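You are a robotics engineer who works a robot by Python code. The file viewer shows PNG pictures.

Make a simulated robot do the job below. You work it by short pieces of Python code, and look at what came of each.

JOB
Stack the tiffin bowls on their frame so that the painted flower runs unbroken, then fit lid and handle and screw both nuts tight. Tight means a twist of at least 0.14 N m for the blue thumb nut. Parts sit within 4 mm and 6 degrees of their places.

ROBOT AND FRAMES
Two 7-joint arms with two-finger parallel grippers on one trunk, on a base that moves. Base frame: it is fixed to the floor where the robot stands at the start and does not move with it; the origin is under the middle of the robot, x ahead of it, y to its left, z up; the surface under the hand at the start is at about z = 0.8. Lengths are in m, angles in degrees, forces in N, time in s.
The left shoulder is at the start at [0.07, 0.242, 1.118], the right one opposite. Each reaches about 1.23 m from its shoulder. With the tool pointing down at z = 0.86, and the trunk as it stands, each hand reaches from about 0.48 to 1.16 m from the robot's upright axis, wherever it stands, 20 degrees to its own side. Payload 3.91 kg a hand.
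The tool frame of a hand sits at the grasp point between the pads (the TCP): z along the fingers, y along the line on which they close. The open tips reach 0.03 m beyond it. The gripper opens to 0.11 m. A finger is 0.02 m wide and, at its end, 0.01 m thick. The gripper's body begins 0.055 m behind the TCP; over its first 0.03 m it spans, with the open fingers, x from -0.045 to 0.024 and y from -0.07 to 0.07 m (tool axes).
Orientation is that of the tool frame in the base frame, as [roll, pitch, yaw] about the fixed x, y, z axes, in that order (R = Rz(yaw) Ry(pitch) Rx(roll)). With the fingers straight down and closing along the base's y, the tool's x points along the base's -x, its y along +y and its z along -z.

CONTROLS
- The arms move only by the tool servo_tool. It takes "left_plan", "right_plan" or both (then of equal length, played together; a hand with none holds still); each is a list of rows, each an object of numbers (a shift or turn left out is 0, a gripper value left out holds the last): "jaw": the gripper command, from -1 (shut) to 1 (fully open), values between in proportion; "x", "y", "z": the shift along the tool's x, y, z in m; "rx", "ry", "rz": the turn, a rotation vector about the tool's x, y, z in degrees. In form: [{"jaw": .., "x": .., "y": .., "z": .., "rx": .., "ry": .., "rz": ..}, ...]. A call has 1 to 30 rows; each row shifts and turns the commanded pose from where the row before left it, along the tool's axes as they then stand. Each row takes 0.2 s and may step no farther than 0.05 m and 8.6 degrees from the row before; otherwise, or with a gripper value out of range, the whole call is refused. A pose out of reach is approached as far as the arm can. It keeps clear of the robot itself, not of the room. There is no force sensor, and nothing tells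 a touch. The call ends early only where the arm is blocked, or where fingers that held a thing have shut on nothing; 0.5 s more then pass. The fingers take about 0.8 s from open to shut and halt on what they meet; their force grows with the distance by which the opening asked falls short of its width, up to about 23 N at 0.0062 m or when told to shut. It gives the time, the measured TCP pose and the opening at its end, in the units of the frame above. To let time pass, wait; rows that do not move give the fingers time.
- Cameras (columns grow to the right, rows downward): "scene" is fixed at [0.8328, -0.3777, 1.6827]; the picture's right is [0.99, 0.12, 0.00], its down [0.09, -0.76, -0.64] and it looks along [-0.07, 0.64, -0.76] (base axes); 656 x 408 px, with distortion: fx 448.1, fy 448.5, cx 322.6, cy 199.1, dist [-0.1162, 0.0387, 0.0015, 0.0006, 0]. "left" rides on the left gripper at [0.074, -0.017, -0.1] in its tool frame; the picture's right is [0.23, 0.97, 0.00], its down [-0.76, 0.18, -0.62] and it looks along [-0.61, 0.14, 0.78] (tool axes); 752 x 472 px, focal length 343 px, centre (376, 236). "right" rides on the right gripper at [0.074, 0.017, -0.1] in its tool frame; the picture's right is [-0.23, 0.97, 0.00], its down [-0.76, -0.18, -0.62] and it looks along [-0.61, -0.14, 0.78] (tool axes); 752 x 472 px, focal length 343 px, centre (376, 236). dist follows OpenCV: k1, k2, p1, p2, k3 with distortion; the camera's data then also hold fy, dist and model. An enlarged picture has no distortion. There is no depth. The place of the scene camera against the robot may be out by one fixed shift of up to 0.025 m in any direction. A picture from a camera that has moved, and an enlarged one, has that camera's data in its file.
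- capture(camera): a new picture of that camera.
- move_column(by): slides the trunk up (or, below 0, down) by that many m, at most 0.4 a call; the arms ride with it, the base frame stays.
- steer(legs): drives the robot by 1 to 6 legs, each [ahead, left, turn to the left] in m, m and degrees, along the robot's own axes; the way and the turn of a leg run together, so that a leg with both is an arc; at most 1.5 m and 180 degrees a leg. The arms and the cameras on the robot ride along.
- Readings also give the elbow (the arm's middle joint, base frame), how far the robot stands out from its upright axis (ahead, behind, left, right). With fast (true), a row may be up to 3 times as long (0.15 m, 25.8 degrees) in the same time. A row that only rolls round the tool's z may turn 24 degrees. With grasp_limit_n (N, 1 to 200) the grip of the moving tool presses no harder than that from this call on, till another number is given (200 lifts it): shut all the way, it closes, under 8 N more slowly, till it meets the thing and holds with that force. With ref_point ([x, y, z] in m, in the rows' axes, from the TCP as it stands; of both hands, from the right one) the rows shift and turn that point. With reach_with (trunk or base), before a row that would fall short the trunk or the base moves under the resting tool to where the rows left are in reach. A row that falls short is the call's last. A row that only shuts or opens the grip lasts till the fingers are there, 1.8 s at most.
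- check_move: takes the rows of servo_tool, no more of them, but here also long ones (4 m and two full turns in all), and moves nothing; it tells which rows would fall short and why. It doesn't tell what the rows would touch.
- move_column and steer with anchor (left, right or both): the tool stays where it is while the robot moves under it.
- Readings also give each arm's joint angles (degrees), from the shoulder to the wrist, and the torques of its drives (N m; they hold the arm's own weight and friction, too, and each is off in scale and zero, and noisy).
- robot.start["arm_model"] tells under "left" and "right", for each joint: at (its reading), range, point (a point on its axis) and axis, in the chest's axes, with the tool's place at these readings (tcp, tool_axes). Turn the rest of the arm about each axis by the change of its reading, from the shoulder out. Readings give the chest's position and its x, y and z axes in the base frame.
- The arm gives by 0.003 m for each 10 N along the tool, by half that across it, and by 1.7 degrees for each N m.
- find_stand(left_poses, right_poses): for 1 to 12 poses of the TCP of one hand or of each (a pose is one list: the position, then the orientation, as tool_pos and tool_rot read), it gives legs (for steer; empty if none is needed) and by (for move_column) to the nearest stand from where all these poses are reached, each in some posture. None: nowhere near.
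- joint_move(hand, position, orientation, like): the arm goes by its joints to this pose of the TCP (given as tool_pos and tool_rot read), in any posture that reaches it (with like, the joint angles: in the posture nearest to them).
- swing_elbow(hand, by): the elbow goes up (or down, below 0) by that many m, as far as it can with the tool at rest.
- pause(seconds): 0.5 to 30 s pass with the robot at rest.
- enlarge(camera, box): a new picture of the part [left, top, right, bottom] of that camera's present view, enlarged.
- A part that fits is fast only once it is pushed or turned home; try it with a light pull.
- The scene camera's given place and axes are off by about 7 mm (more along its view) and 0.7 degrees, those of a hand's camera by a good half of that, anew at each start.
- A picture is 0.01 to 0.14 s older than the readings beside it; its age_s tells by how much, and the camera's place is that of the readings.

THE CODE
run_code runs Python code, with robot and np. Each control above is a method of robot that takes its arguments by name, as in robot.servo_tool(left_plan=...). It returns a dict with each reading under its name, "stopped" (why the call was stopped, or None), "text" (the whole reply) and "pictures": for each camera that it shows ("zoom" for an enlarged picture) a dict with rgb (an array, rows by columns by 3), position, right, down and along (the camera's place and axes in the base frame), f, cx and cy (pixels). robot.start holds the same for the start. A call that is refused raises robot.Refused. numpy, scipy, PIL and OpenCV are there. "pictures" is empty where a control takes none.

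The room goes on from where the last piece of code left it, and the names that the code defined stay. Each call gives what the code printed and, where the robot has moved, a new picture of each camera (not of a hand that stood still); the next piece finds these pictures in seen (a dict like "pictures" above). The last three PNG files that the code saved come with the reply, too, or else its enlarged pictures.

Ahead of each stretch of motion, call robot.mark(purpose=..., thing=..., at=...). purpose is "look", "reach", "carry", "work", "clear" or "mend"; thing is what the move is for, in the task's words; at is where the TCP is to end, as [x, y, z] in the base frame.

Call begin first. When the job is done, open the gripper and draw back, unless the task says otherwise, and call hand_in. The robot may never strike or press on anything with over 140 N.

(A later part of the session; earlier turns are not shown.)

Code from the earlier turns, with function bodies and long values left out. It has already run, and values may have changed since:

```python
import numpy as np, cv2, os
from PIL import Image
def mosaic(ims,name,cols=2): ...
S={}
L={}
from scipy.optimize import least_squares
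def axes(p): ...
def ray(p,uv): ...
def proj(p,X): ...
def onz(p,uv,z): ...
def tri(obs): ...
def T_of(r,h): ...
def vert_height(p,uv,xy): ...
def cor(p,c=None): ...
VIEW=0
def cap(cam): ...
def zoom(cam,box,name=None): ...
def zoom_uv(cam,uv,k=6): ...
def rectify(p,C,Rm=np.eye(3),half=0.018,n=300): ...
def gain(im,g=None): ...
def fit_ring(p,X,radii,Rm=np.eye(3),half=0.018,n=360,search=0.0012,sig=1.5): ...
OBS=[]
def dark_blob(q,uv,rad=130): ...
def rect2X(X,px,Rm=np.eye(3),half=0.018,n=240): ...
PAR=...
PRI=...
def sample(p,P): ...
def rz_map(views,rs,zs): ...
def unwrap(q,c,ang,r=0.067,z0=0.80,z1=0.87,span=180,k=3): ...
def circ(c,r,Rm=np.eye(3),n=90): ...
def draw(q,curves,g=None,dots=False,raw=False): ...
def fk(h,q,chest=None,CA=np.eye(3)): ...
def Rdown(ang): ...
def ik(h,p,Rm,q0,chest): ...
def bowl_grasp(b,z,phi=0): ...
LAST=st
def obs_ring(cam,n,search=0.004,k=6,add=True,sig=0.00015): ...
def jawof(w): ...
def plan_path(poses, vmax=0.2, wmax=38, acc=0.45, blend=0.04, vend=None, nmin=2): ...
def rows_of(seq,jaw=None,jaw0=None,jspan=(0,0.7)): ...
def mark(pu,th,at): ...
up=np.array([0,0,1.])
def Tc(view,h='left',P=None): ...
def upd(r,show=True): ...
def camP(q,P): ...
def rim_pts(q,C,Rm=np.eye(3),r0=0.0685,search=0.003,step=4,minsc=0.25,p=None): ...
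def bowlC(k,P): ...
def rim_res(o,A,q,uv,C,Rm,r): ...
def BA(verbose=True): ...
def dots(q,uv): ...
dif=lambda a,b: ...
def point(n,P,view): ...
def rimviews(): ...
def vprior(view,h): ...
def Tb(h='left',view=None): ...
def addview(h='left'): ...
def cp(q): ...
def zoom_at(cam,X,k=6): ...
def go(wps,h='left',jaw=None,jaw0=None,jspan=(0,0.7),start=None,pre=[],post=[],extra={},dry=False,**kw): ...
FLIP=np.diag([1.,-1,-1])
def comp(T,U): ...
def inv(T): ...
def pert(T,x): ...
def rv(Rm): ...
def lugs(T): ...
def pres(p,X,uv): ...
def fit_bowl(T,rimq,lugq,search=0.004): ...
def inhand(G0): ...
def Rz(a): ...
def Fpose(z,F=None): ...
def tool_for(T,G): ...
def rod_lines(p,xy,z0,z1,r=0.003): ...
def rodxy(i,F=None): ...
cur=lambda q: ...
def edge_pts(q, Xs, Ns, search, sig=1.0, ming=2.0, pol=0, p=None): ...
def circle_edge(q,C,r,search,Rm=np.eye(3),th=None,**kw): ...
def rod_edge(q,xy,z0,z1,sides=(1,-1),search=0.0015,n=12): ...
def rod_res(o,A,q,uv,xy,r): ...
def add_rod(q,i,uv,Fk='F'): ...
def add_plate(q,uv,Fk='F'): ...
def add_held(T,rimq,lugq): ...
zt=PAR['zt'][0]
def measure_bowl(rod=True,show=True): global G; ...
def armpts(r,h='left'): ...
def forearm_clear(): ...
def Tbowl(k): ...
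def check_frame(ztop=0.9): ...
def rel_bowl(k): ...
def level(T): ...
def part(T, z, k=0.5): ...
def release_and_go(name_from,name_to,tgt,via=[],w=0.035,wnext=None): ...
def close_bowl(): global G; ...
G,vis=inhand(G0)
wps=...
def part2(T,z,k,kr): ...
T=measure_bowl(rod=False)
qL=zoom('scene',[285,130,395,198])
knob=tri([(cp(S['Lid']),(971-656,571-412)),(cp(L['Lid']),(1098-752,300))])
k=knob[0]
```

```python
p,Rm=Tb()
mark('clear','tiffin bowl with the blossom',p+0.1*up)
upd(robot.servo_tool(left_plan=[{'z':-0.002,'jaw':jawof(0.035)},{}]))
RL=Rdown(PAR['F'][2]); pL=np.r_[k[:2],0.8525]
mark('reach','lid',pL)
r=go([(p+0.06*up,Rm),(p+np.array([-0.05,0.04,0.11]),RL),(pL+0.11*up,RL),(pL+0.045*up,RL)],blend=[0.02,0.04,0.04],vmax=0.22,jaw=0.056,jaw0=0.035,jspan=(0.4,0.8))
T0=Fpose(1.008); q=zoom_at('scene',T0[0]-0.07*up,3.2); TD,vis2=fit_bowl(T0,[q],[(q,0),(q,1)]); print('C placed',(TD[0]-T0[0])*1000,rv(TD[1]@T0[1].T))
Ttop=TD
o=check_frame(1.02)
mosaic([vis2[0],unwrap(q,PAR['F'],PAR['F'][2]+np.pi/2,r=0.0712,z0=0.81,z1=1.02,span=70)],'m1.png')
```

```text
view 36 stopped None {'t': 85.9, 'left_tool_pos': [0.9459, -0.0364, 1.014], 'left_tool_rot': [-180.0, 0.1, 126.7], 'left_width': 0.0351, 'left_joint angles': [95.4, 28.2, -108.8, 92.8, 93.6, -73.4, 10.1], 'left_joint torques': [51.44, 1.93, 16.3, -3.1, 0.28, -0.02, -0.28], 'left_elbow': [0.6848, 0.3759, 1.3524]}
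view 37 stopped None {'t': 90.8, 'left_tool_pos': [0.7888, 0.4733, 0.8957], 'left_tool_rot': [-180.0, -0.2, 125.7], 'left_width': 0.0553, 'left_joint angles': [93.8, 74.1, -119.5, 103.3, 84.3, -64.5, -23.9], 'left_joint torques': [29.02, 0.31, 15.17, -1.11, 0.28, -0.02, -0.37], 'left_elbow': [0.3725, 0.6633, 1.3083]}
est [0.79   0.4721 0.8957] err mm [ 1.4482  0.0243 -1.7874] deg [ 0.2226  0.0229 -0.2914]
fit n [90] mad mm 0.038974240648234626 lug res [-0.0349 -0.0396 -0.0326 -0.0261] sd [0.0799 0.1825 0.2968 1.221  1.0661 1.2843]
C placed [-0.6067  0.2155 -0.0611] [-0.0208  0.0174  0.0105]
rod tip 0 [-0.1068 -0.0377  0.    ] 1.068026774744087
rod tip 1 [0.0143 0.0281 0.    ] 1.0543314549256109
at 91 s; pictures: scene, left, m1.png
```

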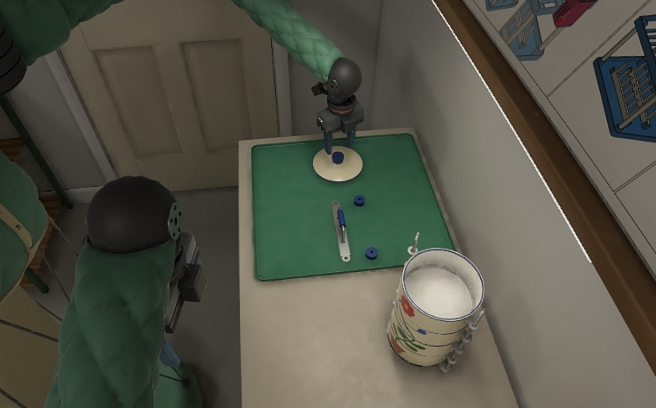

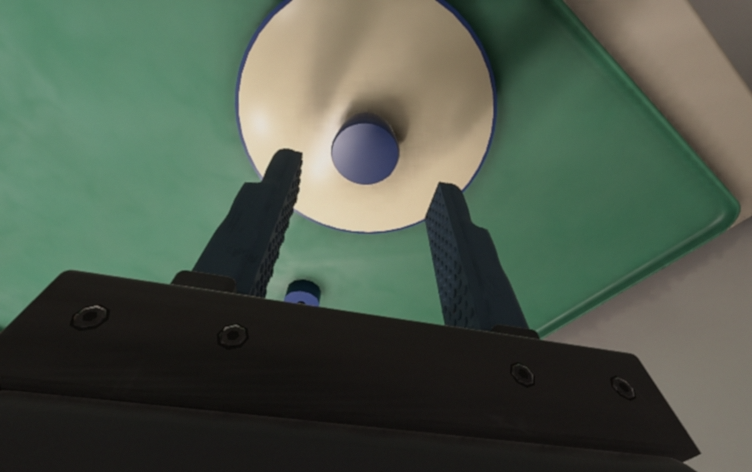

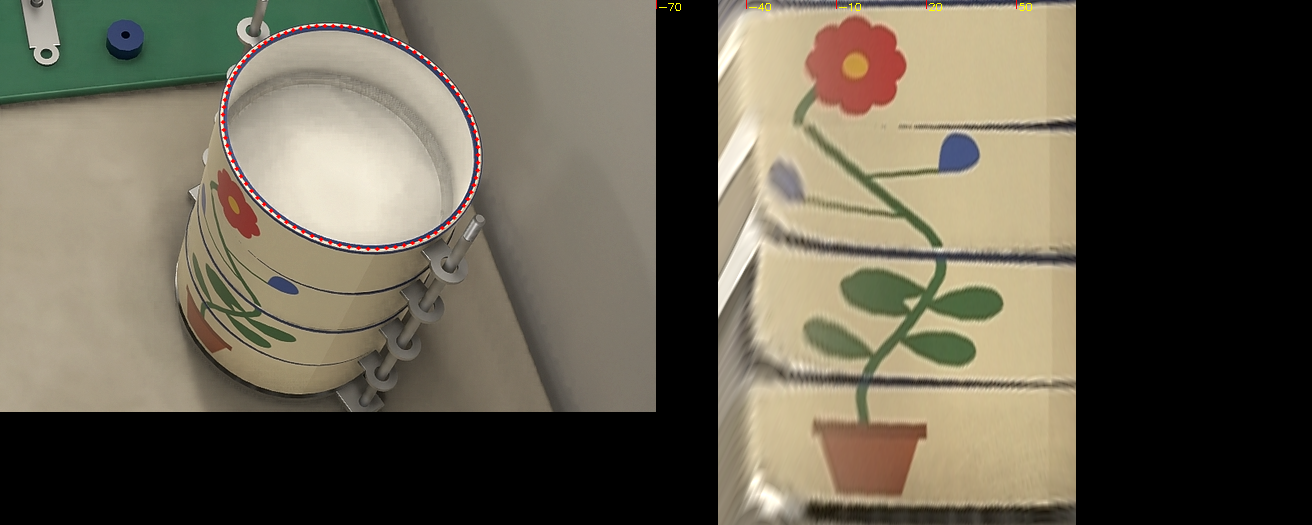

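```python
qa=zoom('left',[190,0,570,238]); qk=zoom_at('left',k,4.5)
Cl=np.r_[k[:2],0.811]
e1=circle_edge(qa,Cl,0.068,0.004,pol=-1,ming=8); e2=circle_edge(qL,Cl,0.068,0.003,pol=-1,ming=8); e3=circle_edge(L['Lid'],Cl,0.068,0.003,pol=-1,ming=8)
k1=circle_edge(qk,k,0.0163,0.003,ming=3); k2=circle_edge(qL,k,0.0163,0.0015,ming=3); k3=circle_edge(L['Lid'],k,0.0163,0.0015,ming=3)
def cres(q,uv,C,r,Rm=np.eye(3),dp=0):
    p=cp(q); return rim_res(p['position']+dp,axes(p),q,uv,C,Rm,r)
def res(x):
    C=x[:3];K=np.r_[x[:2],x[4]];d=x[6:9]
    return np.concatenate([cres(qa,e1,C,x[3],dp=d),cres(qL,e2,C,x[3]),cres(L['Lid'],e3,C,x[3]),cres(qk,k1,K,x[5],dp=d),cres(qL,k2,K,x[5]),cres(L['Lid'],k3,K,x[5]),d*0.2])/0.00015
f=least_squares(res,np.r_[Cl,0.068,k[2],0.0163,0,0,0],loss='soft_l1',x_scale=0.001); f=least_squares(res,f.x,loss='cauchy',x_scale=0.001); LID=f.x; print(LID,np.median(np.abs(f.fun)))
mosaic([dots(qa,e1),dots(qk,k1),dots(qL,np.vstack([e2,k2])),dots(L['Lid'],np.vstack([e3,k3]))],'m1.png')
```

```text
[ 0.7884  0.472   0.8102  0.068   0.8379  0.016   0.0006  0.0003 -0.0001] 0.5041069777769516
at 91 s; pictures: m1.png
```

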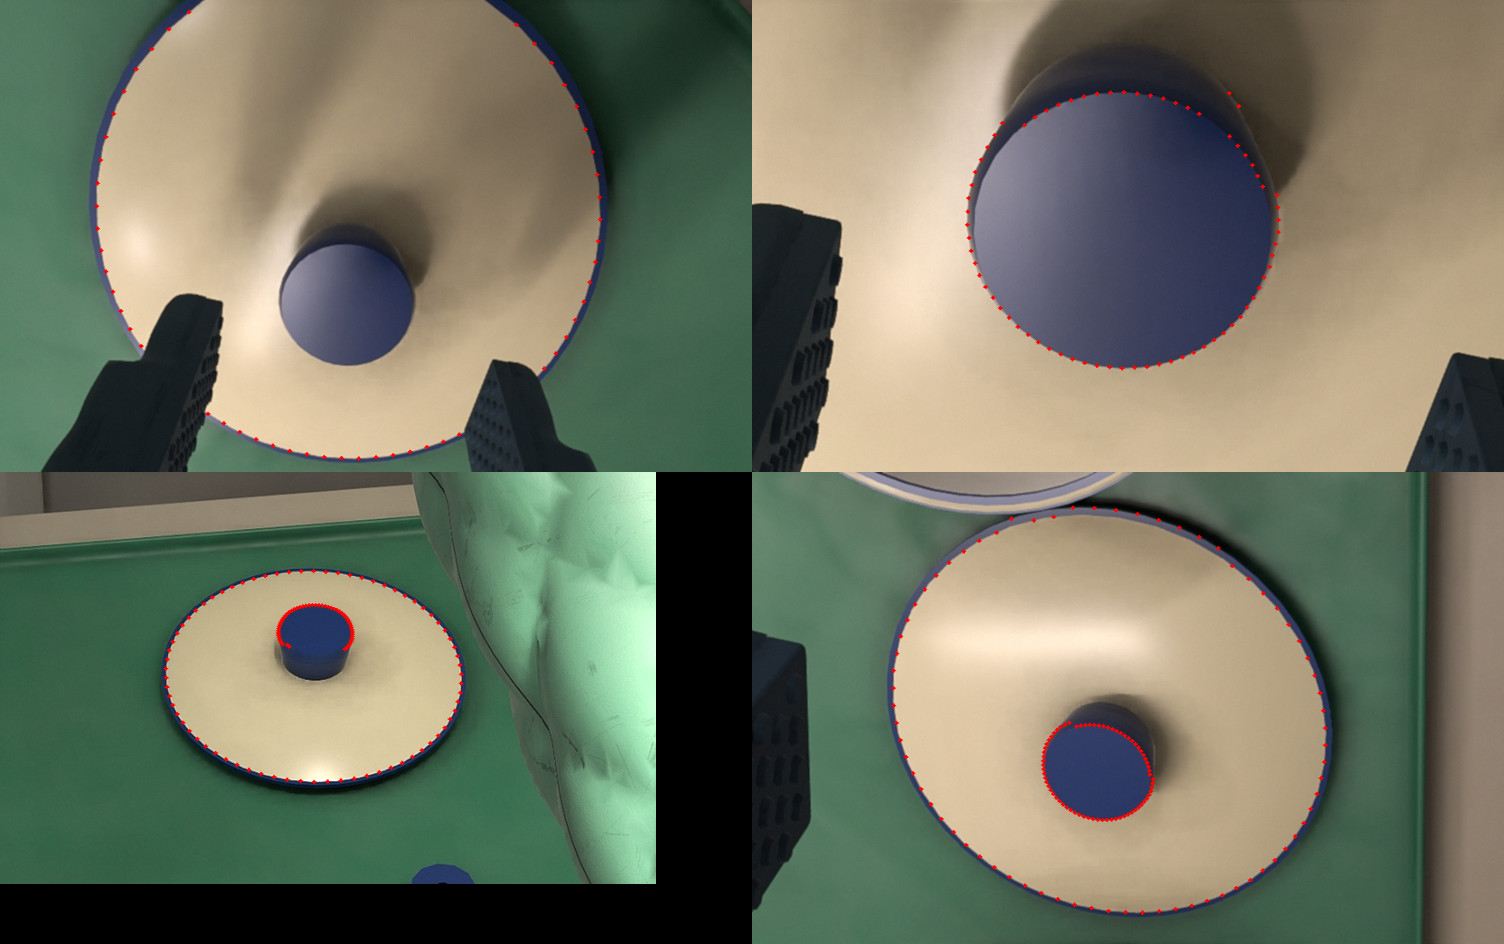

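```python
addview(); PAR[('v','left',VIEW)]=PAR[('v','left',VIEW)]+np.r_[LID[6:9],0,0,0]
pL=np.r_[LID[:2],0.852]
r=go([(pL,RL)],vmax=0.08,acc=0.25,vend=0.12)
def fit_lid(T,qs,knobq=[]):
    for sr in (0.004,0.0012):
        E=[(q,circle_edge(q,T[0],LID[3],sr,T[1],pol=-1,ming=6)) for q in qs]
        dz=LID[4]-LID[2]
        K=[(q,circle_edge(q,T[0]+dz*T[1][:,2],LID[5],sr*0.8,T[1],ming=3)) for q in knobq]
        def res(x):
            U=pert(T,x)
            return np.concatenate([cres(q,uv,U[0],LID[3],U[1])/0.00015 for q,uv in E]+[cres(q,uv,U[0]+dz*U[1][:,2],LID[5],U[1])/0.0005 for q,uv in K]+[x/np.array([.005]*3+[.03]*3)])
        f=least_squares(res,np.zeros(6),loss='soft_l1',x_scale=0.001); f=least_squares(res,f.x,loss='cauchy',x_scale=0.001); T=pert(T,f.x)
    print('lid n',[len(e[1]) for e in E+K],'mad',np.median(np.abs(f.fun))*0.15,'sd',np.sqrt(np.diag(np.linalg.pinv(f.jac.T@f.jac)))*1000)
    return T,[dots(q,uv) for q,uv in E+K]
def lid_inhand(G):
    q=zoom('left',[160,0,590,270]); T,vis=fit_lid(comp(Tb(),G),[q],[q]); G=comp(inv(Tb()),T); print('lid in hand',G[0]*1000,rv(G[1]@FLIP)); return G,vis
G,vis=lid_inhand((np.array([0,0,0.0418]),FLIP)); mosaic(vis,'m1.png')
```

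```text
view 38 stopped None {'t': 92.2, 'left_tool_pos': [0.79, 0.4731, 0.8524], 'left_tool_rot': [-179.8, -0.2, 126.2], 'left_width': 0.0553, 'left_joint angles': [89.8, 72.3, -119.6, 101.0, 83.3, -60.7, -23.2], 'left_joint torques': [29.97, 2.83, 14.42, -1.12, 0.15, -0.16, -0.42], 'left_elbow': [0.3881, 0.6585, 1.2969]}
est [0.7901 0.4724 0.8525] err mm [1.7086 0.4473 0.5286] deg [0.1008 0.1928 0.2141]
lid n [41, 72] mad 0.020518445672954716 sd [ 0.0498  0.0458  0.0629  1.4035  1.608  30.    ]
lid in hand [ 0.764  -1.7553 42.5162] [-0.0868 -0.1078 -0.    ]
at 92 s; pictures: scene, left, m1.png
```

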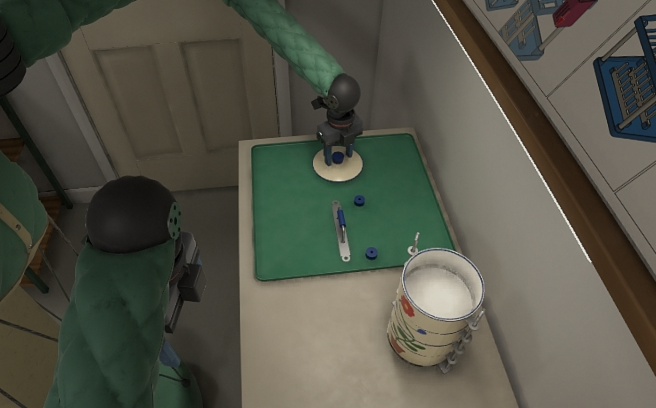

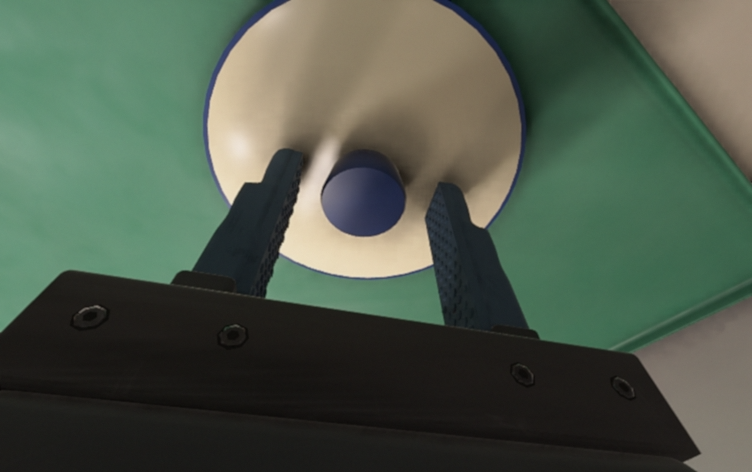

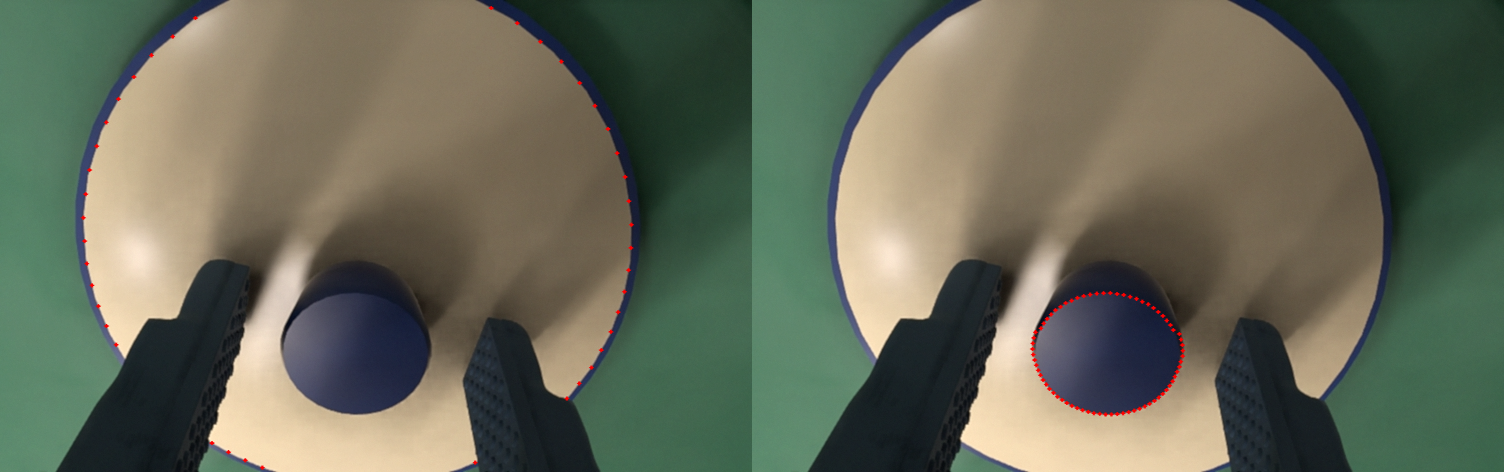

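```python
r=upd(robot.servo_tool(left_plan=[{'x':0.0005,'y':-0.0013,'jaw':jawof(0.042)},{'jaw':-1}]))
assert 0.025<LAST['left_width']<0.036
G,vis=lid_inhand((np.array([0,0,G[0][2]]),FLIP))
Cxy=(Ttop[0][:2]+PAR['F'][:2])/2
def Lpose(z): return np.r_[Cxy,z],Rz(PAR['F'][2])
mark('carry','lid',tool_for(Lpose(1.022),G)[0])
T=comp(Tb(),G)
wps=[tool_for((T[0]+0.07*up,level(T)[1]),G),tool_for((np.array([0.895,0.235,1.10]),Rz(PAR['F'][2])),G),tool_for(Lpose(1.10),G),tool_for(Lpose(1.037),G)]
r=go(wps,blend=[0.035,0.06,0.025],vmax=0.21,acc=0.35,vend=0.2)
def measure_lid():
    global G
    G,vis=lid_inhand(G); T=comp(Tb(),G); addview(); k=('v','left',VIEW)
    qs=zoom_at('scene',T[0]+[0.01,-0.02,0],4.5); uv=circle_edge(qs,T[0],LID[3],0.0025,T[1],th=np.arange(200,400,4),pol=-1,ming=6)
    def res(x):
        U=comp(Tc(VIEW,'left',{k:x}),G); return np.r_[cres(qs,uv,U[0],LID[3],U[1])/0.0002,(x-PRI[k][0])/PRI[k][1]]
    f=least_squares(res,PAR[k],loss='soft_l1',x_scale=0.001); f=least_squares(res,f.x,loss='cauchy',f_scale=2,x_scale=0.001); PAR[k]=f.x
    T=comp(Tb(),G); print('corr',(f.x-PRI[k][0])*1000,'mad',np.median(np.abs(f.fun))*0.2,'lid - top bowl',(T[0]-Ttop[0])*1000,'z',T[0][2],'tilt',T[1][:,2])
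    mosaic([vis[0],dots(qs,uv)],'m1.png'); return T
T=measure_lid()
```

```text
view 39 stopped None {'t': 93.0, 'left_tool_pos': [0.7879, 0.4728, 0.8527], 'left_tool_rot': [-179.7, -0.1, 126.2], 'left_width': 0.0328, 'left_joint angles': [89.7, 72.4, -119.6, 101.0, 83.4, -60.7, -23.3], 'left_joint torques': [30.84, 1.97, 15.02, 0.11, 0.63, -0.27, -0.33], 'left_elbow': [0.3878, 0.6594, 1.2981]}
lid n [43, 57] mad 0.019874240211978714 sd [ 0.0512  0.0487  0.0615  2.0695  1.8403 30.    ]
lid in hand [ 0.4112 -0.0592 42.2732] [-0.1483 -0.0243 -0.0001]
view 40 stopped None {'t': 98.4, 'left_tool_pos': [0.9985, 0.0044, 1.08], 'left_tool_rot': [179.8, 0.1, 125.7], 'left_width': 0.0328, 'left_joint angles': [99.4, 29.3, -108.1, 87.0, 98.4, -76.7, 1.4], 'left_joint torques': [53.33, 0.73, 17.26, -4.99, 0.36, -0.14, -0.43], 'left_elbow': [0.6778, 0.3839, 1.3858]}
est [0.9985 0.0028 1.0801] err mm [-3.5078 -0.4644  0.7999] deg [ 0.0794 -0.3622 -0.2474]
lid n [43, 70] mad 0.03091228820655302 sd [ 0.051   0.0467  0.061   1.7981  1.7723 29.9994]
lid in hand [ 0.3982 -0.0531 42.2491] [-0.1193 -0.0209 -0.0001]
corr [ 0.4242  0.4962 -0.0162  0.0026 -0.1615 -0.0007] mad 0.04524858675974963 lid - top bowl [-2.4924 -0.0232 29.8677] z 1.0378066140092712 tilt [-0.006  -0.0011  1.    ]
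at 98 s; pictures: scene, left, m1.png
```

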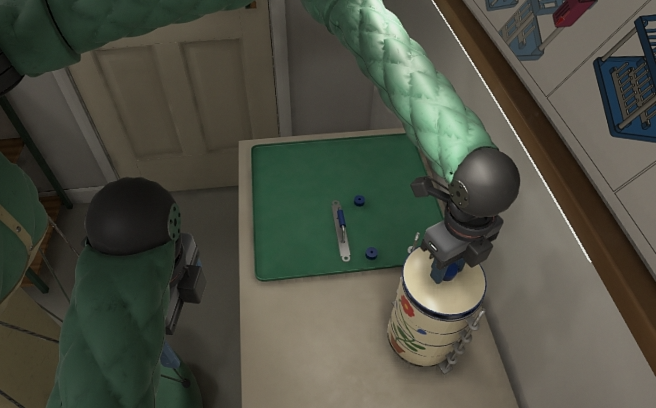

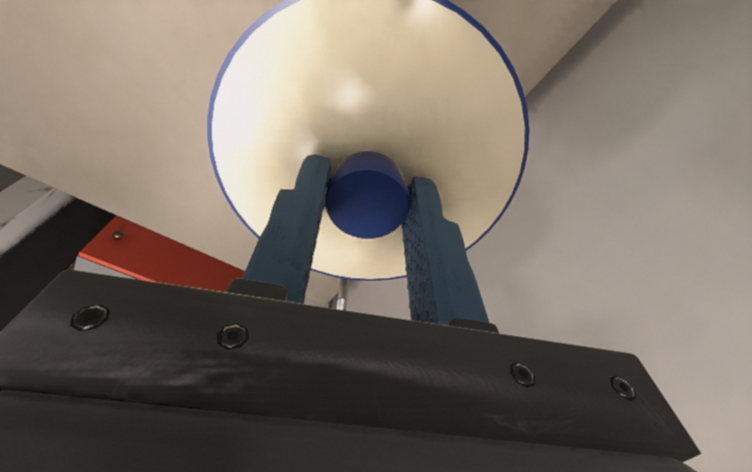

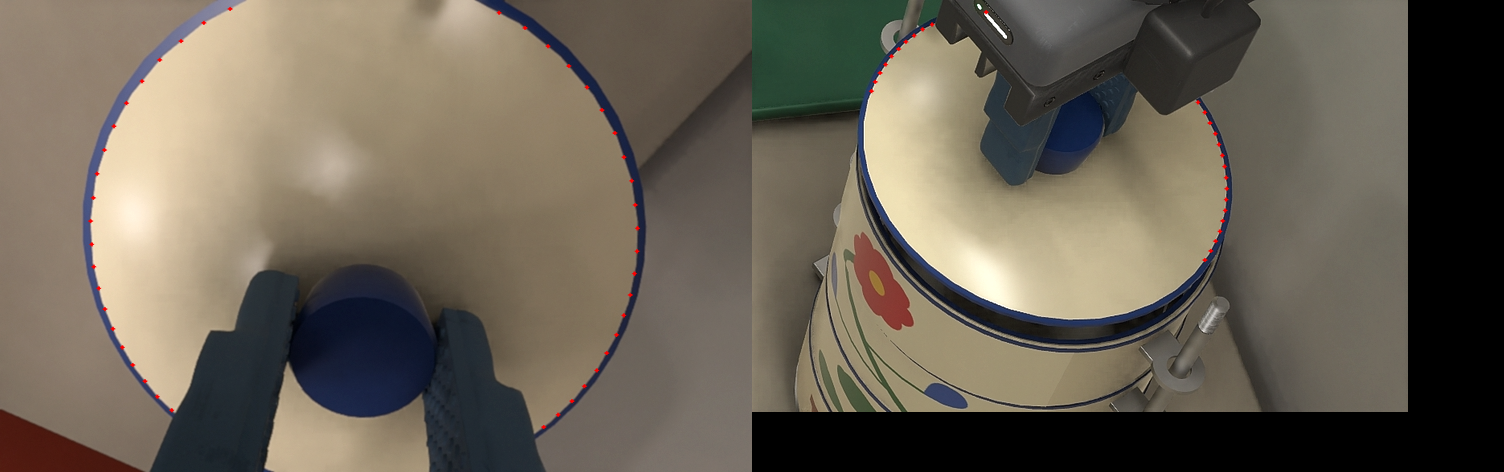

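```python
def measure_lid():
    global G
    G,vis=lid_inhand(G); T=comp(Tb(),G); addview(); k=('v','left',VIEW)
    qs=zoom_at('scene',T[0]+[0.01,-0.02,0],4.5); uv=circle_edge(qs,T[0],LID[3],0.0025,T[1],th=np.arange(0,290,4),pol=-1,ming=6)
    def res(x):
        U=comp(Tc(VIEW,'left',{k:x}),G); return np.r_[cres(qs,uv,U[0],LID[3],U[1])/0.0002,(x-PRI[k][0])/PRI[k][1]]
    f=least_squares(res,PAR[k],loss='soft_l1',x_scale=0.001); f=least_squares(res,f.x,loss='cauchy',f_scale=2,x_scale=0.001); PAR[k]=f.x
    T=comp(Tb(),G); print('corr',(f.x-PRI[k][0])*1000,'mad',np.median(np.abs(f.fun))*0.2,'lid - top bowl',(T[0]-Ttop[0])*1000,'z',T[0][2],'tilt',T[1][:,2])
    mosaic([vis[0],dots(qs,uv)],'m1.png'); return T
T=measure_lid()
r=go([tool_for(Lpose(1.0275),G)],vmax=0.025,acc=0.08)
T=measure_lid()
```

```text
lid n [43, 70] mad 0.03100214913272087 sd [ 0.0512  0.0465  0.061   1.8176  1.774  29.9994]
lid in hand [ 0.4004 -0.0453 42.2473] [-0.1023 -0.0308 -0.    ]
corr [ 0.408   0.5502 -0.0477 -0.0527 -0.4955 -0.0011] mad 0.05526411984731888 lid - top bowl [-2.4895  0.0348 29.8381] z 1.0377769597039055 tilt [-0.0062 -0.0008  1.    ]
view 41 stopped None {'t': 99.4, 'left_tool_pos': [1.0013, 0.0019, 1.0685], 'left_tool_rot': [-179.7, -0.3, 126.2], 'left_width': 0.0328, 'left_joint angles': [98.5, 28.9, -108.0, 86.0, 98.5, -76.6, 1.3], 'left_joint torques': [53.69, 1.22, 16.46, -5.32, 0.24, 0.05, -0.28], 'left_elbow': [0.6792, 0.3823, 1.3764]}
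est [1.0019 0.0029 1.0689] err mm [-0.0963 -0.4173 -0.8464] deg [0.0477 0.2768 0.2526]
lid n [43, 70] mad 0.031968958400920705 sd [ 0.0505  0.0464  0.061   1.7811  1.7804 29.9997]
lid in hand [ 0.3945 -0.0485 42.248 ] [-0.1093 -0.0233 -0.    ]
corr [ 0.3931 -0.1183  0.9404 -0.01   -0.7534 -0.0004] mad 0.05912160898248475 lid - top bowl [ 0.4276 -0.6172 19.6564] z 1.0275952603043024 tilt [ 0.0041 -0.001   1.    ]
at 99 s; pictures: scene, left, m1.png
```

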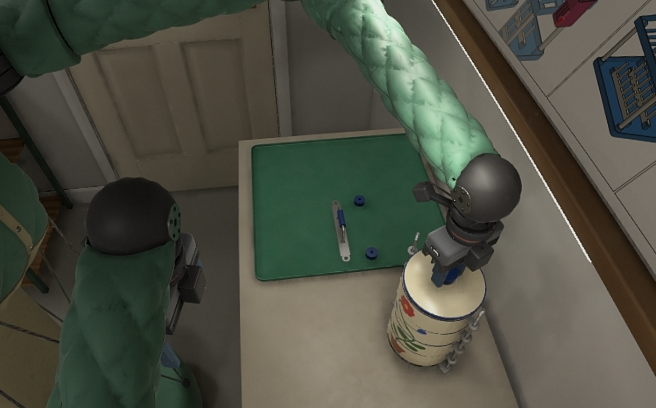

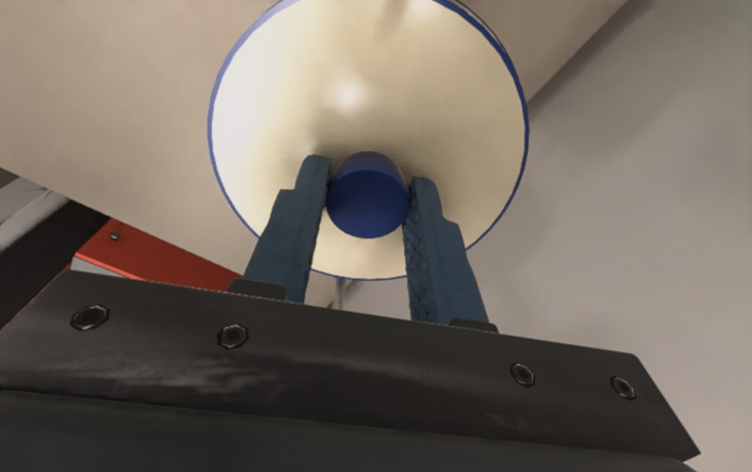

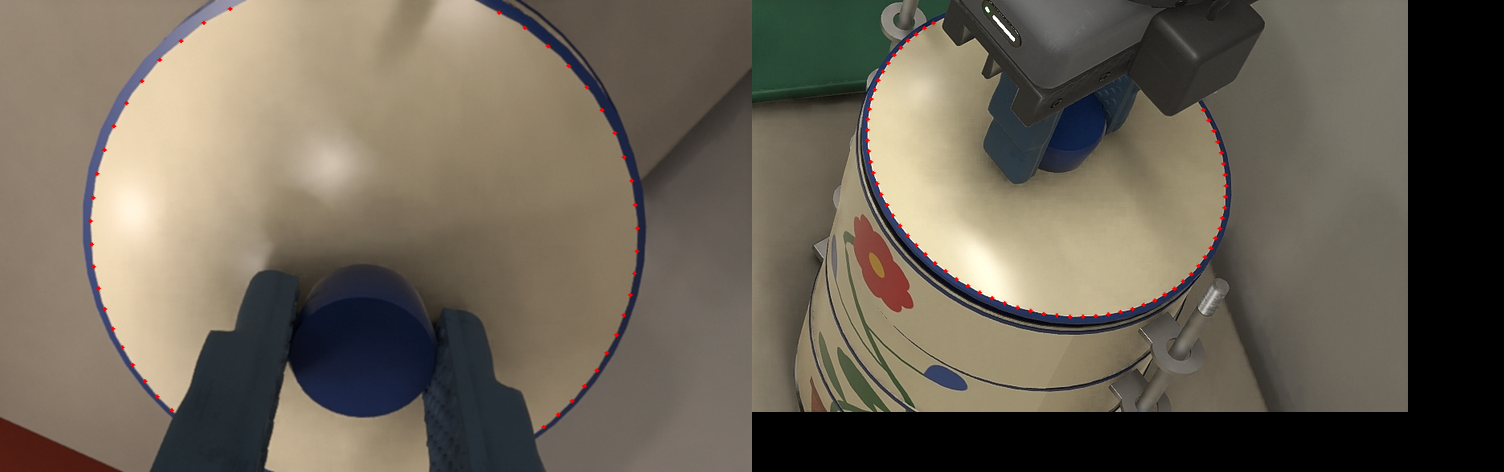

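```python
p,Rm=Tb()
mark('work','lid',p-0.006*up)
r=go([(p+np.array([-0.0002,0.0004,-0.0105]),Rm)],vmax=0.015,acc=0.06,post=[{}])
T=measure_lid()
```

```text
view 42 stopped None {'t': 100.8, 'left_tool_pos': [1.0018, 0.0022, 1.0625], 'left_tool_rot': [-179.7, -0.3, 126.2], 'left_width': 0.0328, 'left_joint angles': [97.9, 28.8, -108.0, 85.7, 98.0, -76.3, 1.2], 'left_joint torques': [46.71, 0.14, 12.38, -5.2, 0.1, 0.34, -0.34], 'left_elbow': [0.6807, 0.3817, 1.373]}
est [1.0022 0.0023 1.0631] err mm [ 0.1198 -0.7965  3.8071] deg [ 0.0704 -0.0149  0.0131]
lid n [43, 70] mad 0.030362681746806675 sd [ 0.0508  0.046   0.0609  1.7961  1.7853 29.9997]
lid in hand [ 0.3954 -0.0499 42.2465] [-0.1313 -0.0144 -0.0001]
corr [ 0.0734  0.4354 -0.5112 -0.3536 -0.7143 -0.0011] mad 0.061703779343932896 lid - top bowl [ 0.4603 -0.5416 12.4535] z 1.020392390797416 tilt [ 0.0029 -0.0022  1.    ]
at 101 s; pictures: scene, left, m1.png
```

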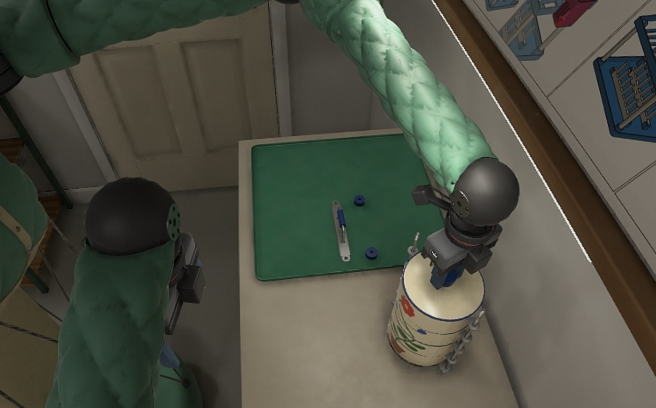

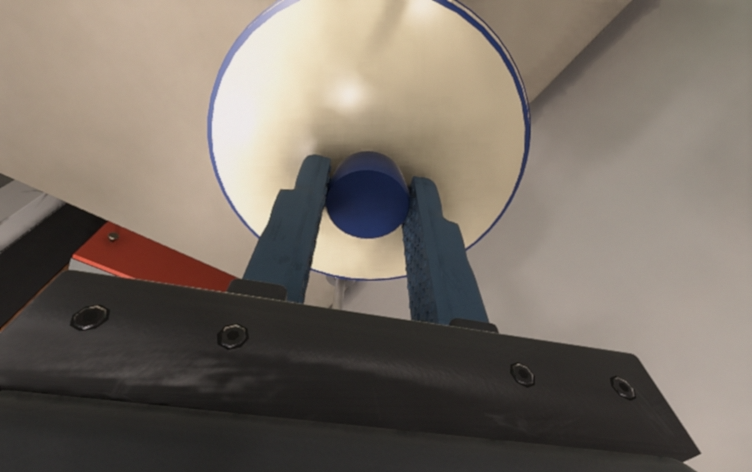

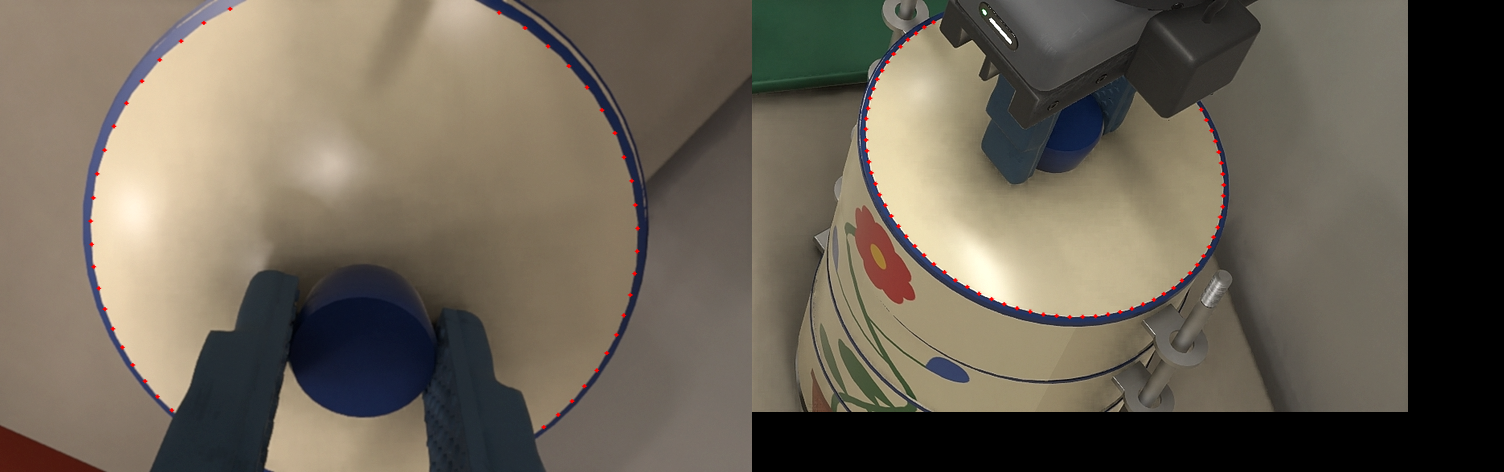

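```python
Tlid=T
p,Rm=Tb()
mark('clear','lid',p+0.06*up)
upd(robot.servo_tool(left_plan=[{'z':-0.003},{'z':-0.001,'jaw':jawof(0.048)},{}]))
H=PAR['H']; RH=Rdown(H[2]); zh=PAR['zh'][0]; pH=np.r_[H[:2],zh+0.055]
mark('reach','handle',pH)
r=go([(p+0.068*up,Rm),(np.array([0.90,0.135,1.13]),Rdown(2.0)),(pH+0.11*up,RH),(pH+0.045*up,RH)],blend=[0.025,0.05,0.04],vmax=0.22,jaw=0.04,jaw0=0.048,jspan=(0.4,0.5))
q=zoom_at('scene',Tlid[0],4.5); Tlid,vis=fit_lid(Tlid,[q],[q]); print('lid',(Tlid[0]-Ttop[0])*1000,Tlid[1][:,2]); mosaic(vis[:1],'m1.png',1)
o=check_frame(1.02)
```

```text
view 43 stopped None {'t': 101.5, 'left_tool_pos': [1.0014, 0.0031, 1.0633], 'left_tool_rot': [-179.7, -0.3, 126.2], 'left_width': 0.0478, 'left_joint angles': [98.0, 28.9, -107.9, 86.0, 98.0, -76.4, 1.4], 'left_joint torques': [52.12, 0.66, 17.65, -4.13, 0.3, -0.09, -0.3], 'left_elbow': [0.6814, 0.3828, 1.3727]}
view 44 stopped None {'t': 105.4, 'left_tool_pos': [0.814, 0.2527, 0.9045], 'left_tool_rot': [-179.8, 0.3, 103.5], 'left_width': 0.0395, 'left_joint angles': [91.5, 58.5, -116.5, 110.3, 81.3, -65.7, -23.0], 'left_joint torques': [37.13, 1.65, 14.51, -0.65, 0.44, -0.18, -0.38], 'left_elbow': [0.5036, 0.5928, 1.3086]}
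est [0.8142 0.2524 0.9045] err mm [-0.3059  0.2282 -1.8541] deg [-0.3638  0.0692  0.1811]
lid n [72, 72] mad 0.03944788125915463 sd [ 0.0881  0.1959  0.3277  1.2009  1.2884 30.    ]
lid [ 1.1723 -0.8954 12.5206] [0.0004 0.0005 1.    ]
rod tip 0 [-0.0989 -0.0354  0.    ] 1.0683424692742038
rod tip 1 [0.011  0.0365 0.    ] 1.059956038294926
at 105 s; pictures: scene, left, m1.png
```

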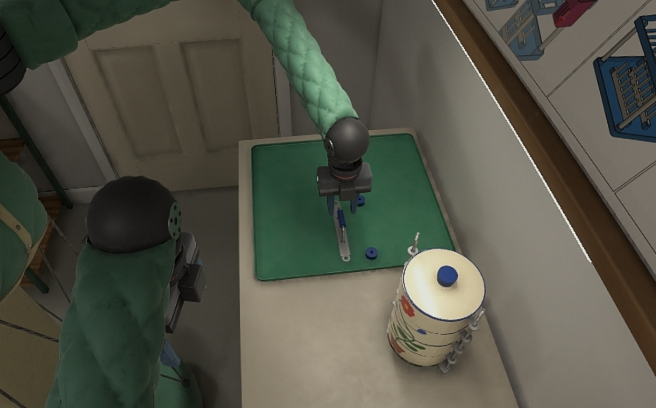

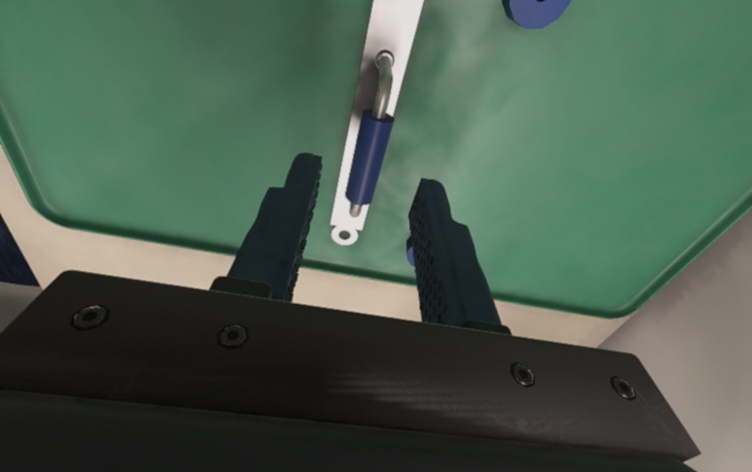

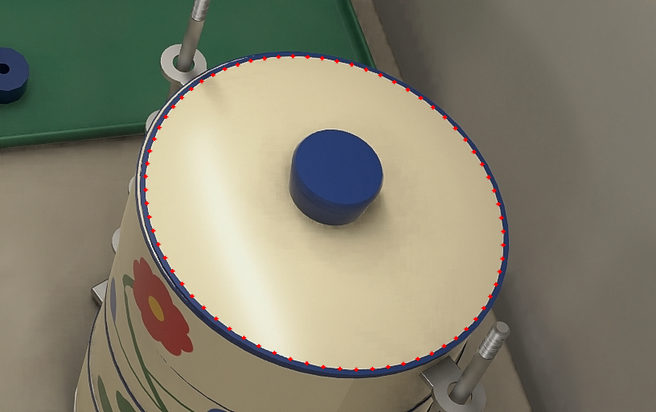

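```python
HM=np.array([0.011,0.0422,0.007,0.022])  # bar half width, grip height, grip radius, grip half length
def line_res(p,q,uv,X,D,dp=0):
    d=np.c_[(uv-[q['cx'],q['cy']])/q['f'],np.ones(len(uv))]@axes(p).T; n=np.cross(d,D); n/=np.linalg.norm(n,axis=1)[:,None]
    return n@(X-p['position']-dp)
def handle_feats(q,T,sr,xs):
    p=cp(q); C,Rm=T; F={}
    for s in(1,-1):
        F['bar',s]=edge_pts(q,[C+x*Rm[:,0]+s*HM[0]*Rm[:,1] for x in xs],[s*Rm[:,1]]*len(xs),sr,ming=2.5)
        Gc=C+HM[1]*Rm[:,2]; n=np.cross(Gc-p['position'],Rm[:,0]); n/=np.linalg.norm(n)
        if q['cam']=='left': F['grip',s]=edge_pts(q,[Gc+x*Rm[:,0]+s*HM[2]*n for x in np.linspace(0.013,0.02,5)],[s*n]*5,sr,ming=2.5)
    if q['cam']=='left': F['end',0]=circle_edge(q,Gc+HM[3]*Rm[:,0],HM[2],sr,np.c_[Rm[:,1],Rm[:,2],Rm[:,0]],th=np.arange(20,161,10),ming=2.5)
    return F
def handle_res(q,F,T,M,dp=0,p=None):
    p=p or cp(q); C,Rm=T; o=[]; Gc=C+M[1]*Rm[:,2]
    for (kind,s),uv in F.items():
        if not len(uv): continue
        if kind=='bar': o.append(line_res(p,q,uv,C+s*M[0]*Rm[:,1],Rm[:,0],dp))
        elif kind=='grip': o.append(np.abs(line_res(p,q,uv,Gc,Rm[:,0],dp))-M[2])
        else: o.append(rim_res(p['position']+dp,axes(p),q,uv,Gc+M[3]*Rm[:,0],np.c_[Rm[:,1],Rm[:,2],Rm[:,0]],M[2])*0.5)
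    return np.concatenate(o)
addview(); v=[obs_ring('left','H-'),obs_ring('left','N2',add=False),obs_ring('scene','H-',search=0.002,add=False)]
TH=(np.r_[H[:2],zh],Rz(H[2]))
q=zoom('left',[240,0,500,163]); F=handle_feats(q,TH,0.002,np.linspace(0.035,0.07,12))
oh=OBS[-1]
f=least_squares(lambda x:np.r_[handle_res(q,F,TH,x[:4],x[4:])/0.00015,pres(cp(oh[1]),lugs(TH)[1]-x[4:],oh[2])/0.0001,x[4:]/0.0007,(x[:4]-HM)/0.0004],np.r_[HM,0,0,0],loss='soft_l1',x_scale=0.001)
print(f.x,np.round(f.fun,1))
mosaic([dots(q,np.vstack(list(F.values()))),np.hstack(v)],'m1.png')
```

```text
H- left [-0.7623 -0.4453] 1.001
N2 left [ 1.05 -3.05] -0.0
H- scene [-0.0158  0.0076] 0.998
[ 0.0114  0.0421  0.0073  0.022   0.0009  0.0004 -0.0002] [ 0.   0.   0.   0.   0.   0.   0.   0.  -0.4  0.  -0.4 -0.4 -0.2 -0.1 -0.1 -0.1 -0.1 -0.1 -0.1 -0.1  0.2  0.2  0.2  0.9  1.1  1.1 -1.3 -1.3  0.8  0.3 -0.6
  0.5 -0.2 -0.1 -0.6 -0.6 -0.3 -0.3  0.4  5.3  2.3  0.6  0.1 -1.4 -0.2  1.3  0.5 -0.2  0.9 -0.2  0.7 -0. ]
at 105 s; pictures: m1.png
```

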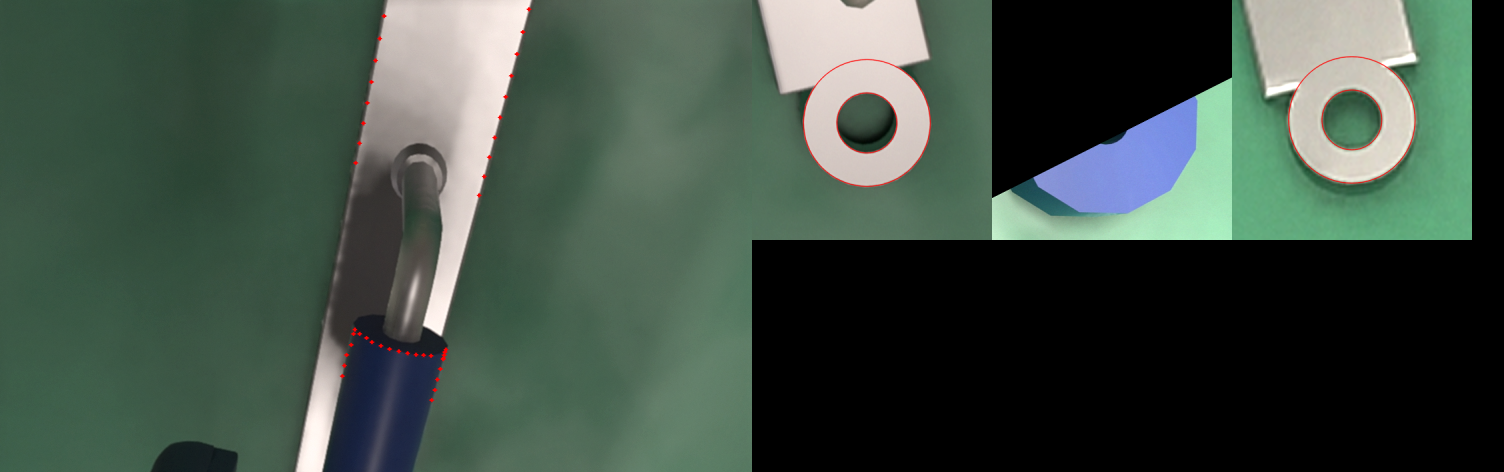

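```python
HM=f.x[:4].copy(); PAR[('v','left',VIEW)]=PAR[('v','left',VIEW)]+np.r_[f.x[4:],0,0,0]
r=go([(pH,RH)],vmax=0.08,acc=0.25,vend=0.12)
def measure_handle(G,holes=(1,),sr0=0.003,lh=False):
    # returns world pose (both cameras) and refines the view; G is updated
    addview(); k=('v','left',VIEW); T=comp(Tb(),G); q=zoom('left',[215,0,535,200])
    qs=[(zoom_at('scene',lugs(T)[i]),i) for i in holes]
    if lh: qs.append((zoom_at('left',lugs(T)[1]),1))
    for it,sr in enumerate((sr0,0.0012,0.001)):
        F=handle_feats(q,T,sr,np.linspace(0.03,0.064,14)); hs=[];vis=[]
        if it>0:
            for qq,i in qs:
                Xn,scl,v=fit_ring(cp(qq),lugs(T)[i],[0.0045,0.0095],T[1],search=0.003 if it==1 else 0.001); hs.append((qq,i,proj(cp(qq),Xn)[0])); vis.append(v)
        def res(x):
            P={**PAR,k:x[6:]}; U=pert(T,x[:6]); Gx=comp(inv(Tc(VIEW,'left',P)),U)
            return np.concatenate([handle_res(q,F,U,HM,p=camP(q,P))/0.00015]+[pres(camP(qq,P),lugs(U)[i],uv)/0.00012 for qq,i,uv in hs]+[(x[6:]-PRI[k][0])/PRI[k][1],(Gx[0]-G[0])/0.002,np.radians(rv(Gx[1]@G[1].T))/np.array([.02,.006,.02])])
        f=least_squares(res,np.r_[np.zeros(6),PAR[k]],loss='soft_l1',f_scale=1.5,x_scale=0.001); T=pert(T,f.x[:6]); PAR[k]=f.x[6:]
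    G=comp(inv(Tb()),T); sd=np.sqrt(np.diag(np.linalg.pinv(f.jac.T@f.jac)))
    print('handle in hand',G[0]*1000,rv(G[1]@FLIP),'mad',np.median(np.abs(f.fun)),'max',np.abs(f.fun).max(),'sd',sd[:6]*1000,'corr',(PAR[k]-PRI[k][0])*1000)
    mosaic([dots(q,np.vstack(list(F.values()))),np.hstack(vis)]+[draw(qq,[circ(lugs(T)[i],0.0045,T[1])]) for qq,i in qs],'m1.png')
    return T,G
T,G=measure_handle(comp(inv(Tb()),TH),lh=True); print((T[0]-TH[0])*1000,rv(T[1]@TH[1].T))
```

```text
view 45 stopped None {'t': 106.7, 'left_tool_pos': [0.8132, 0.2498, 0.8617], 'left_tool_rot': [179.9, -0.1, 103.0], 'left_width': 0.0395, 'left_joint angles': [89.8, 56.8, -118.7, 108.6, 79.2, -62.6, -22.4], 'left_joint torques': [38.32, 1.46, 15.17, -0.26, 0.28, -0.17, -0.3], 'left_elbow': [0.5174, 0.5857, 1.297]}
est [0.814  0.2507 0.8626] err mm [-0.6045 -1.5547  1.2462] deg [ 0.1006 -0.169  -0.3121]
handle in hand [ 1.2172  0.1086 55.5152] [-0.0336 -0.0029 -0.4326] mad 0.23423726708064896 max 5.325886694360448 sd [0.1587 0.4055 0.6145 1.8696 1.8601 1.3415] corr [ 0.4005 -0.1277 -0.082  -0.0012 -0.0392  0.0557]
[-0.2053 -0.375   0.651 ] [ 0.1047 -0.205   0.1236]
at 107 s; pictures: scene, left, m1.png
```

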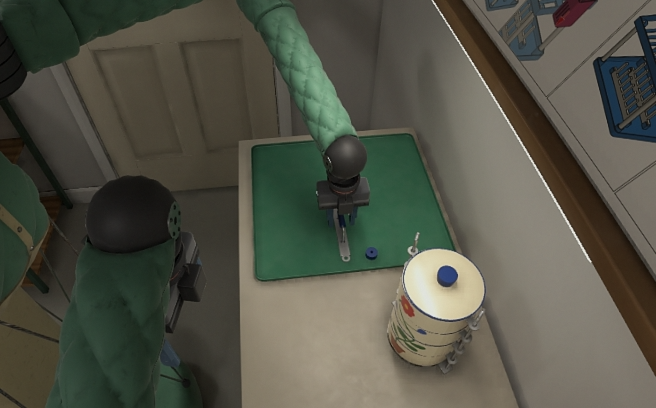

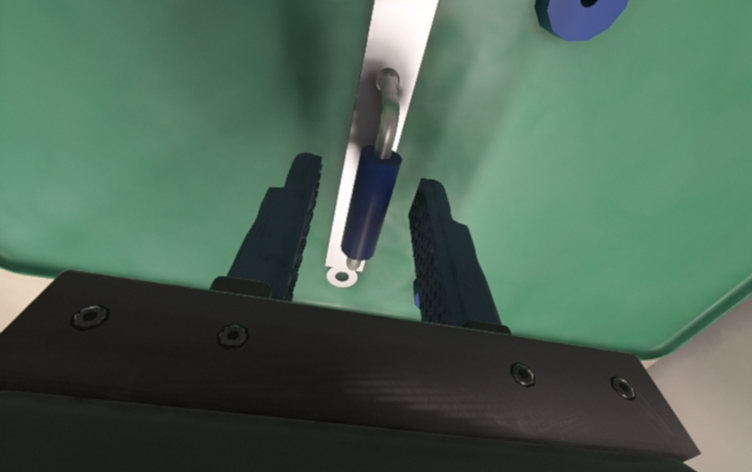

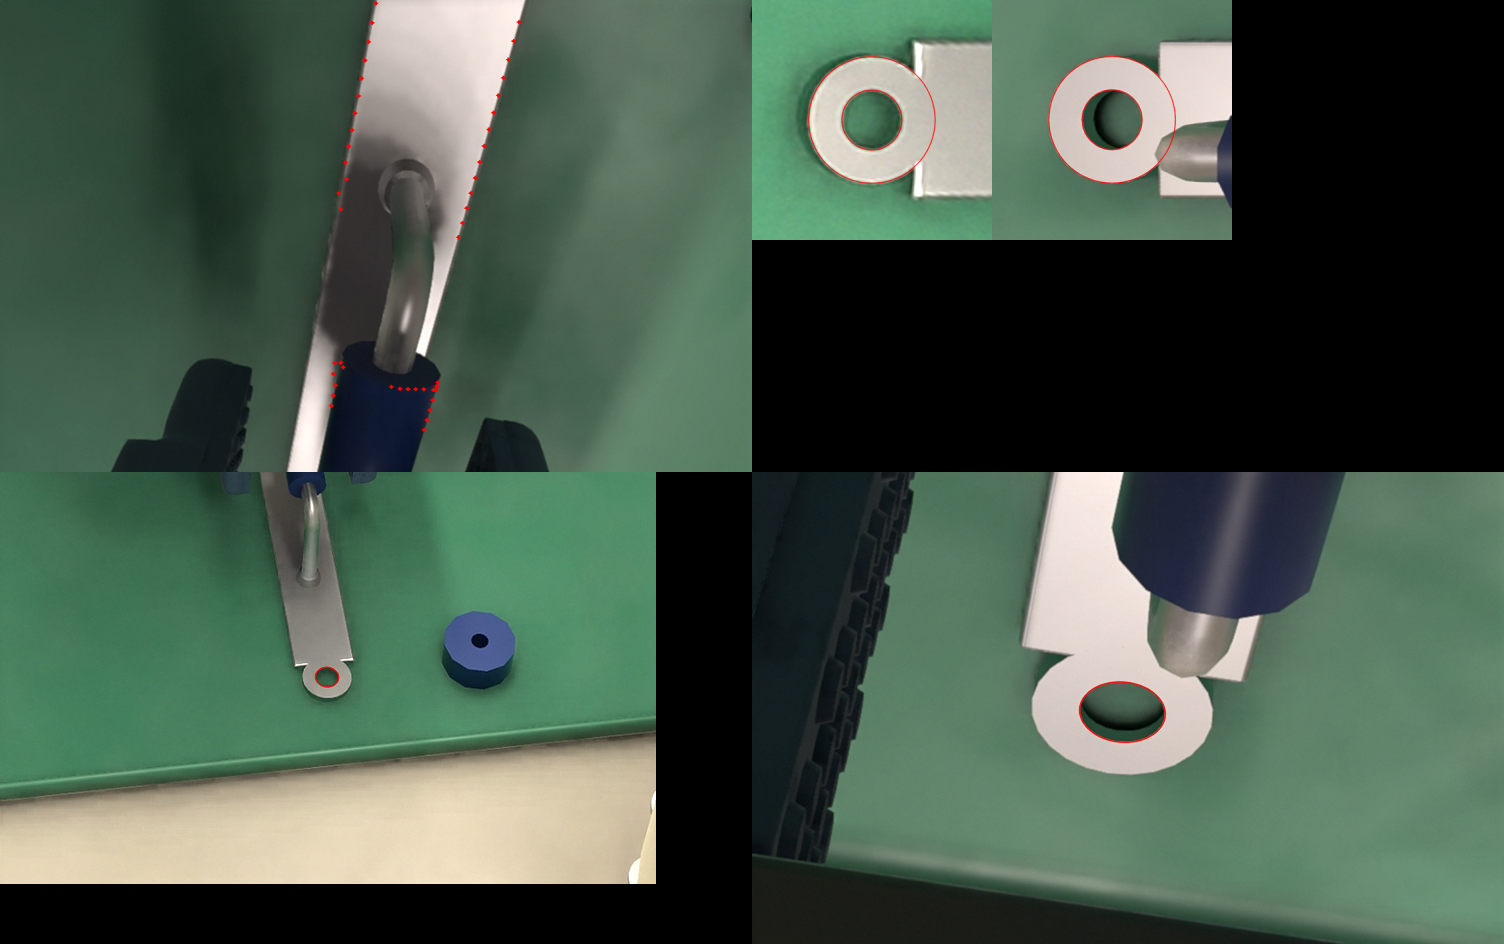

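```python
r=upd(robot.servo_tool(left_plan=[{'jaw':-1}]))
Gp=G
T,G=measure_handle((np.array([G[0][0],0,G[0][2]]),FLIP),lh=True); print((T[0]-TH[0])*1000,rv(T[1]@TH[1].T))
```

```text
view 46 stopped None {'t': 107.5, 'left_tool_pos': [0.8127, 0.2501, 0.862], 'left_tool_rot': [179.9, 0.0, 103.0], 'left_width': 0.0142, 'left_joint angles': [89.8, 56.9, -118.6, 108.7, 79.3, -62.6, -22.4], 'left_joint torques': [38.19, 2.69, 14.16, 0.37, 0.49, -0.34, -0.31], 'left_elbow': [0.5188, 0.5867, 1.2919]}
handle in hand [ 0.002  -0.5174 55.1287] [ 0.0727  0.8972 -0.3572] mad 0.5879434218851225 max 5.05228007217476 sd [0.1603 0.46   0.7047 2.5667 2.2193 1.3729] corr [ 0.3044  0.6381  0.3728  0.0047 -0.0472  0.0692]
[-1.1137 -0.7049  1.8138] [0.8816 0.1044 0.0505]
at 108 s; pictures: scene, left, m1.png
```

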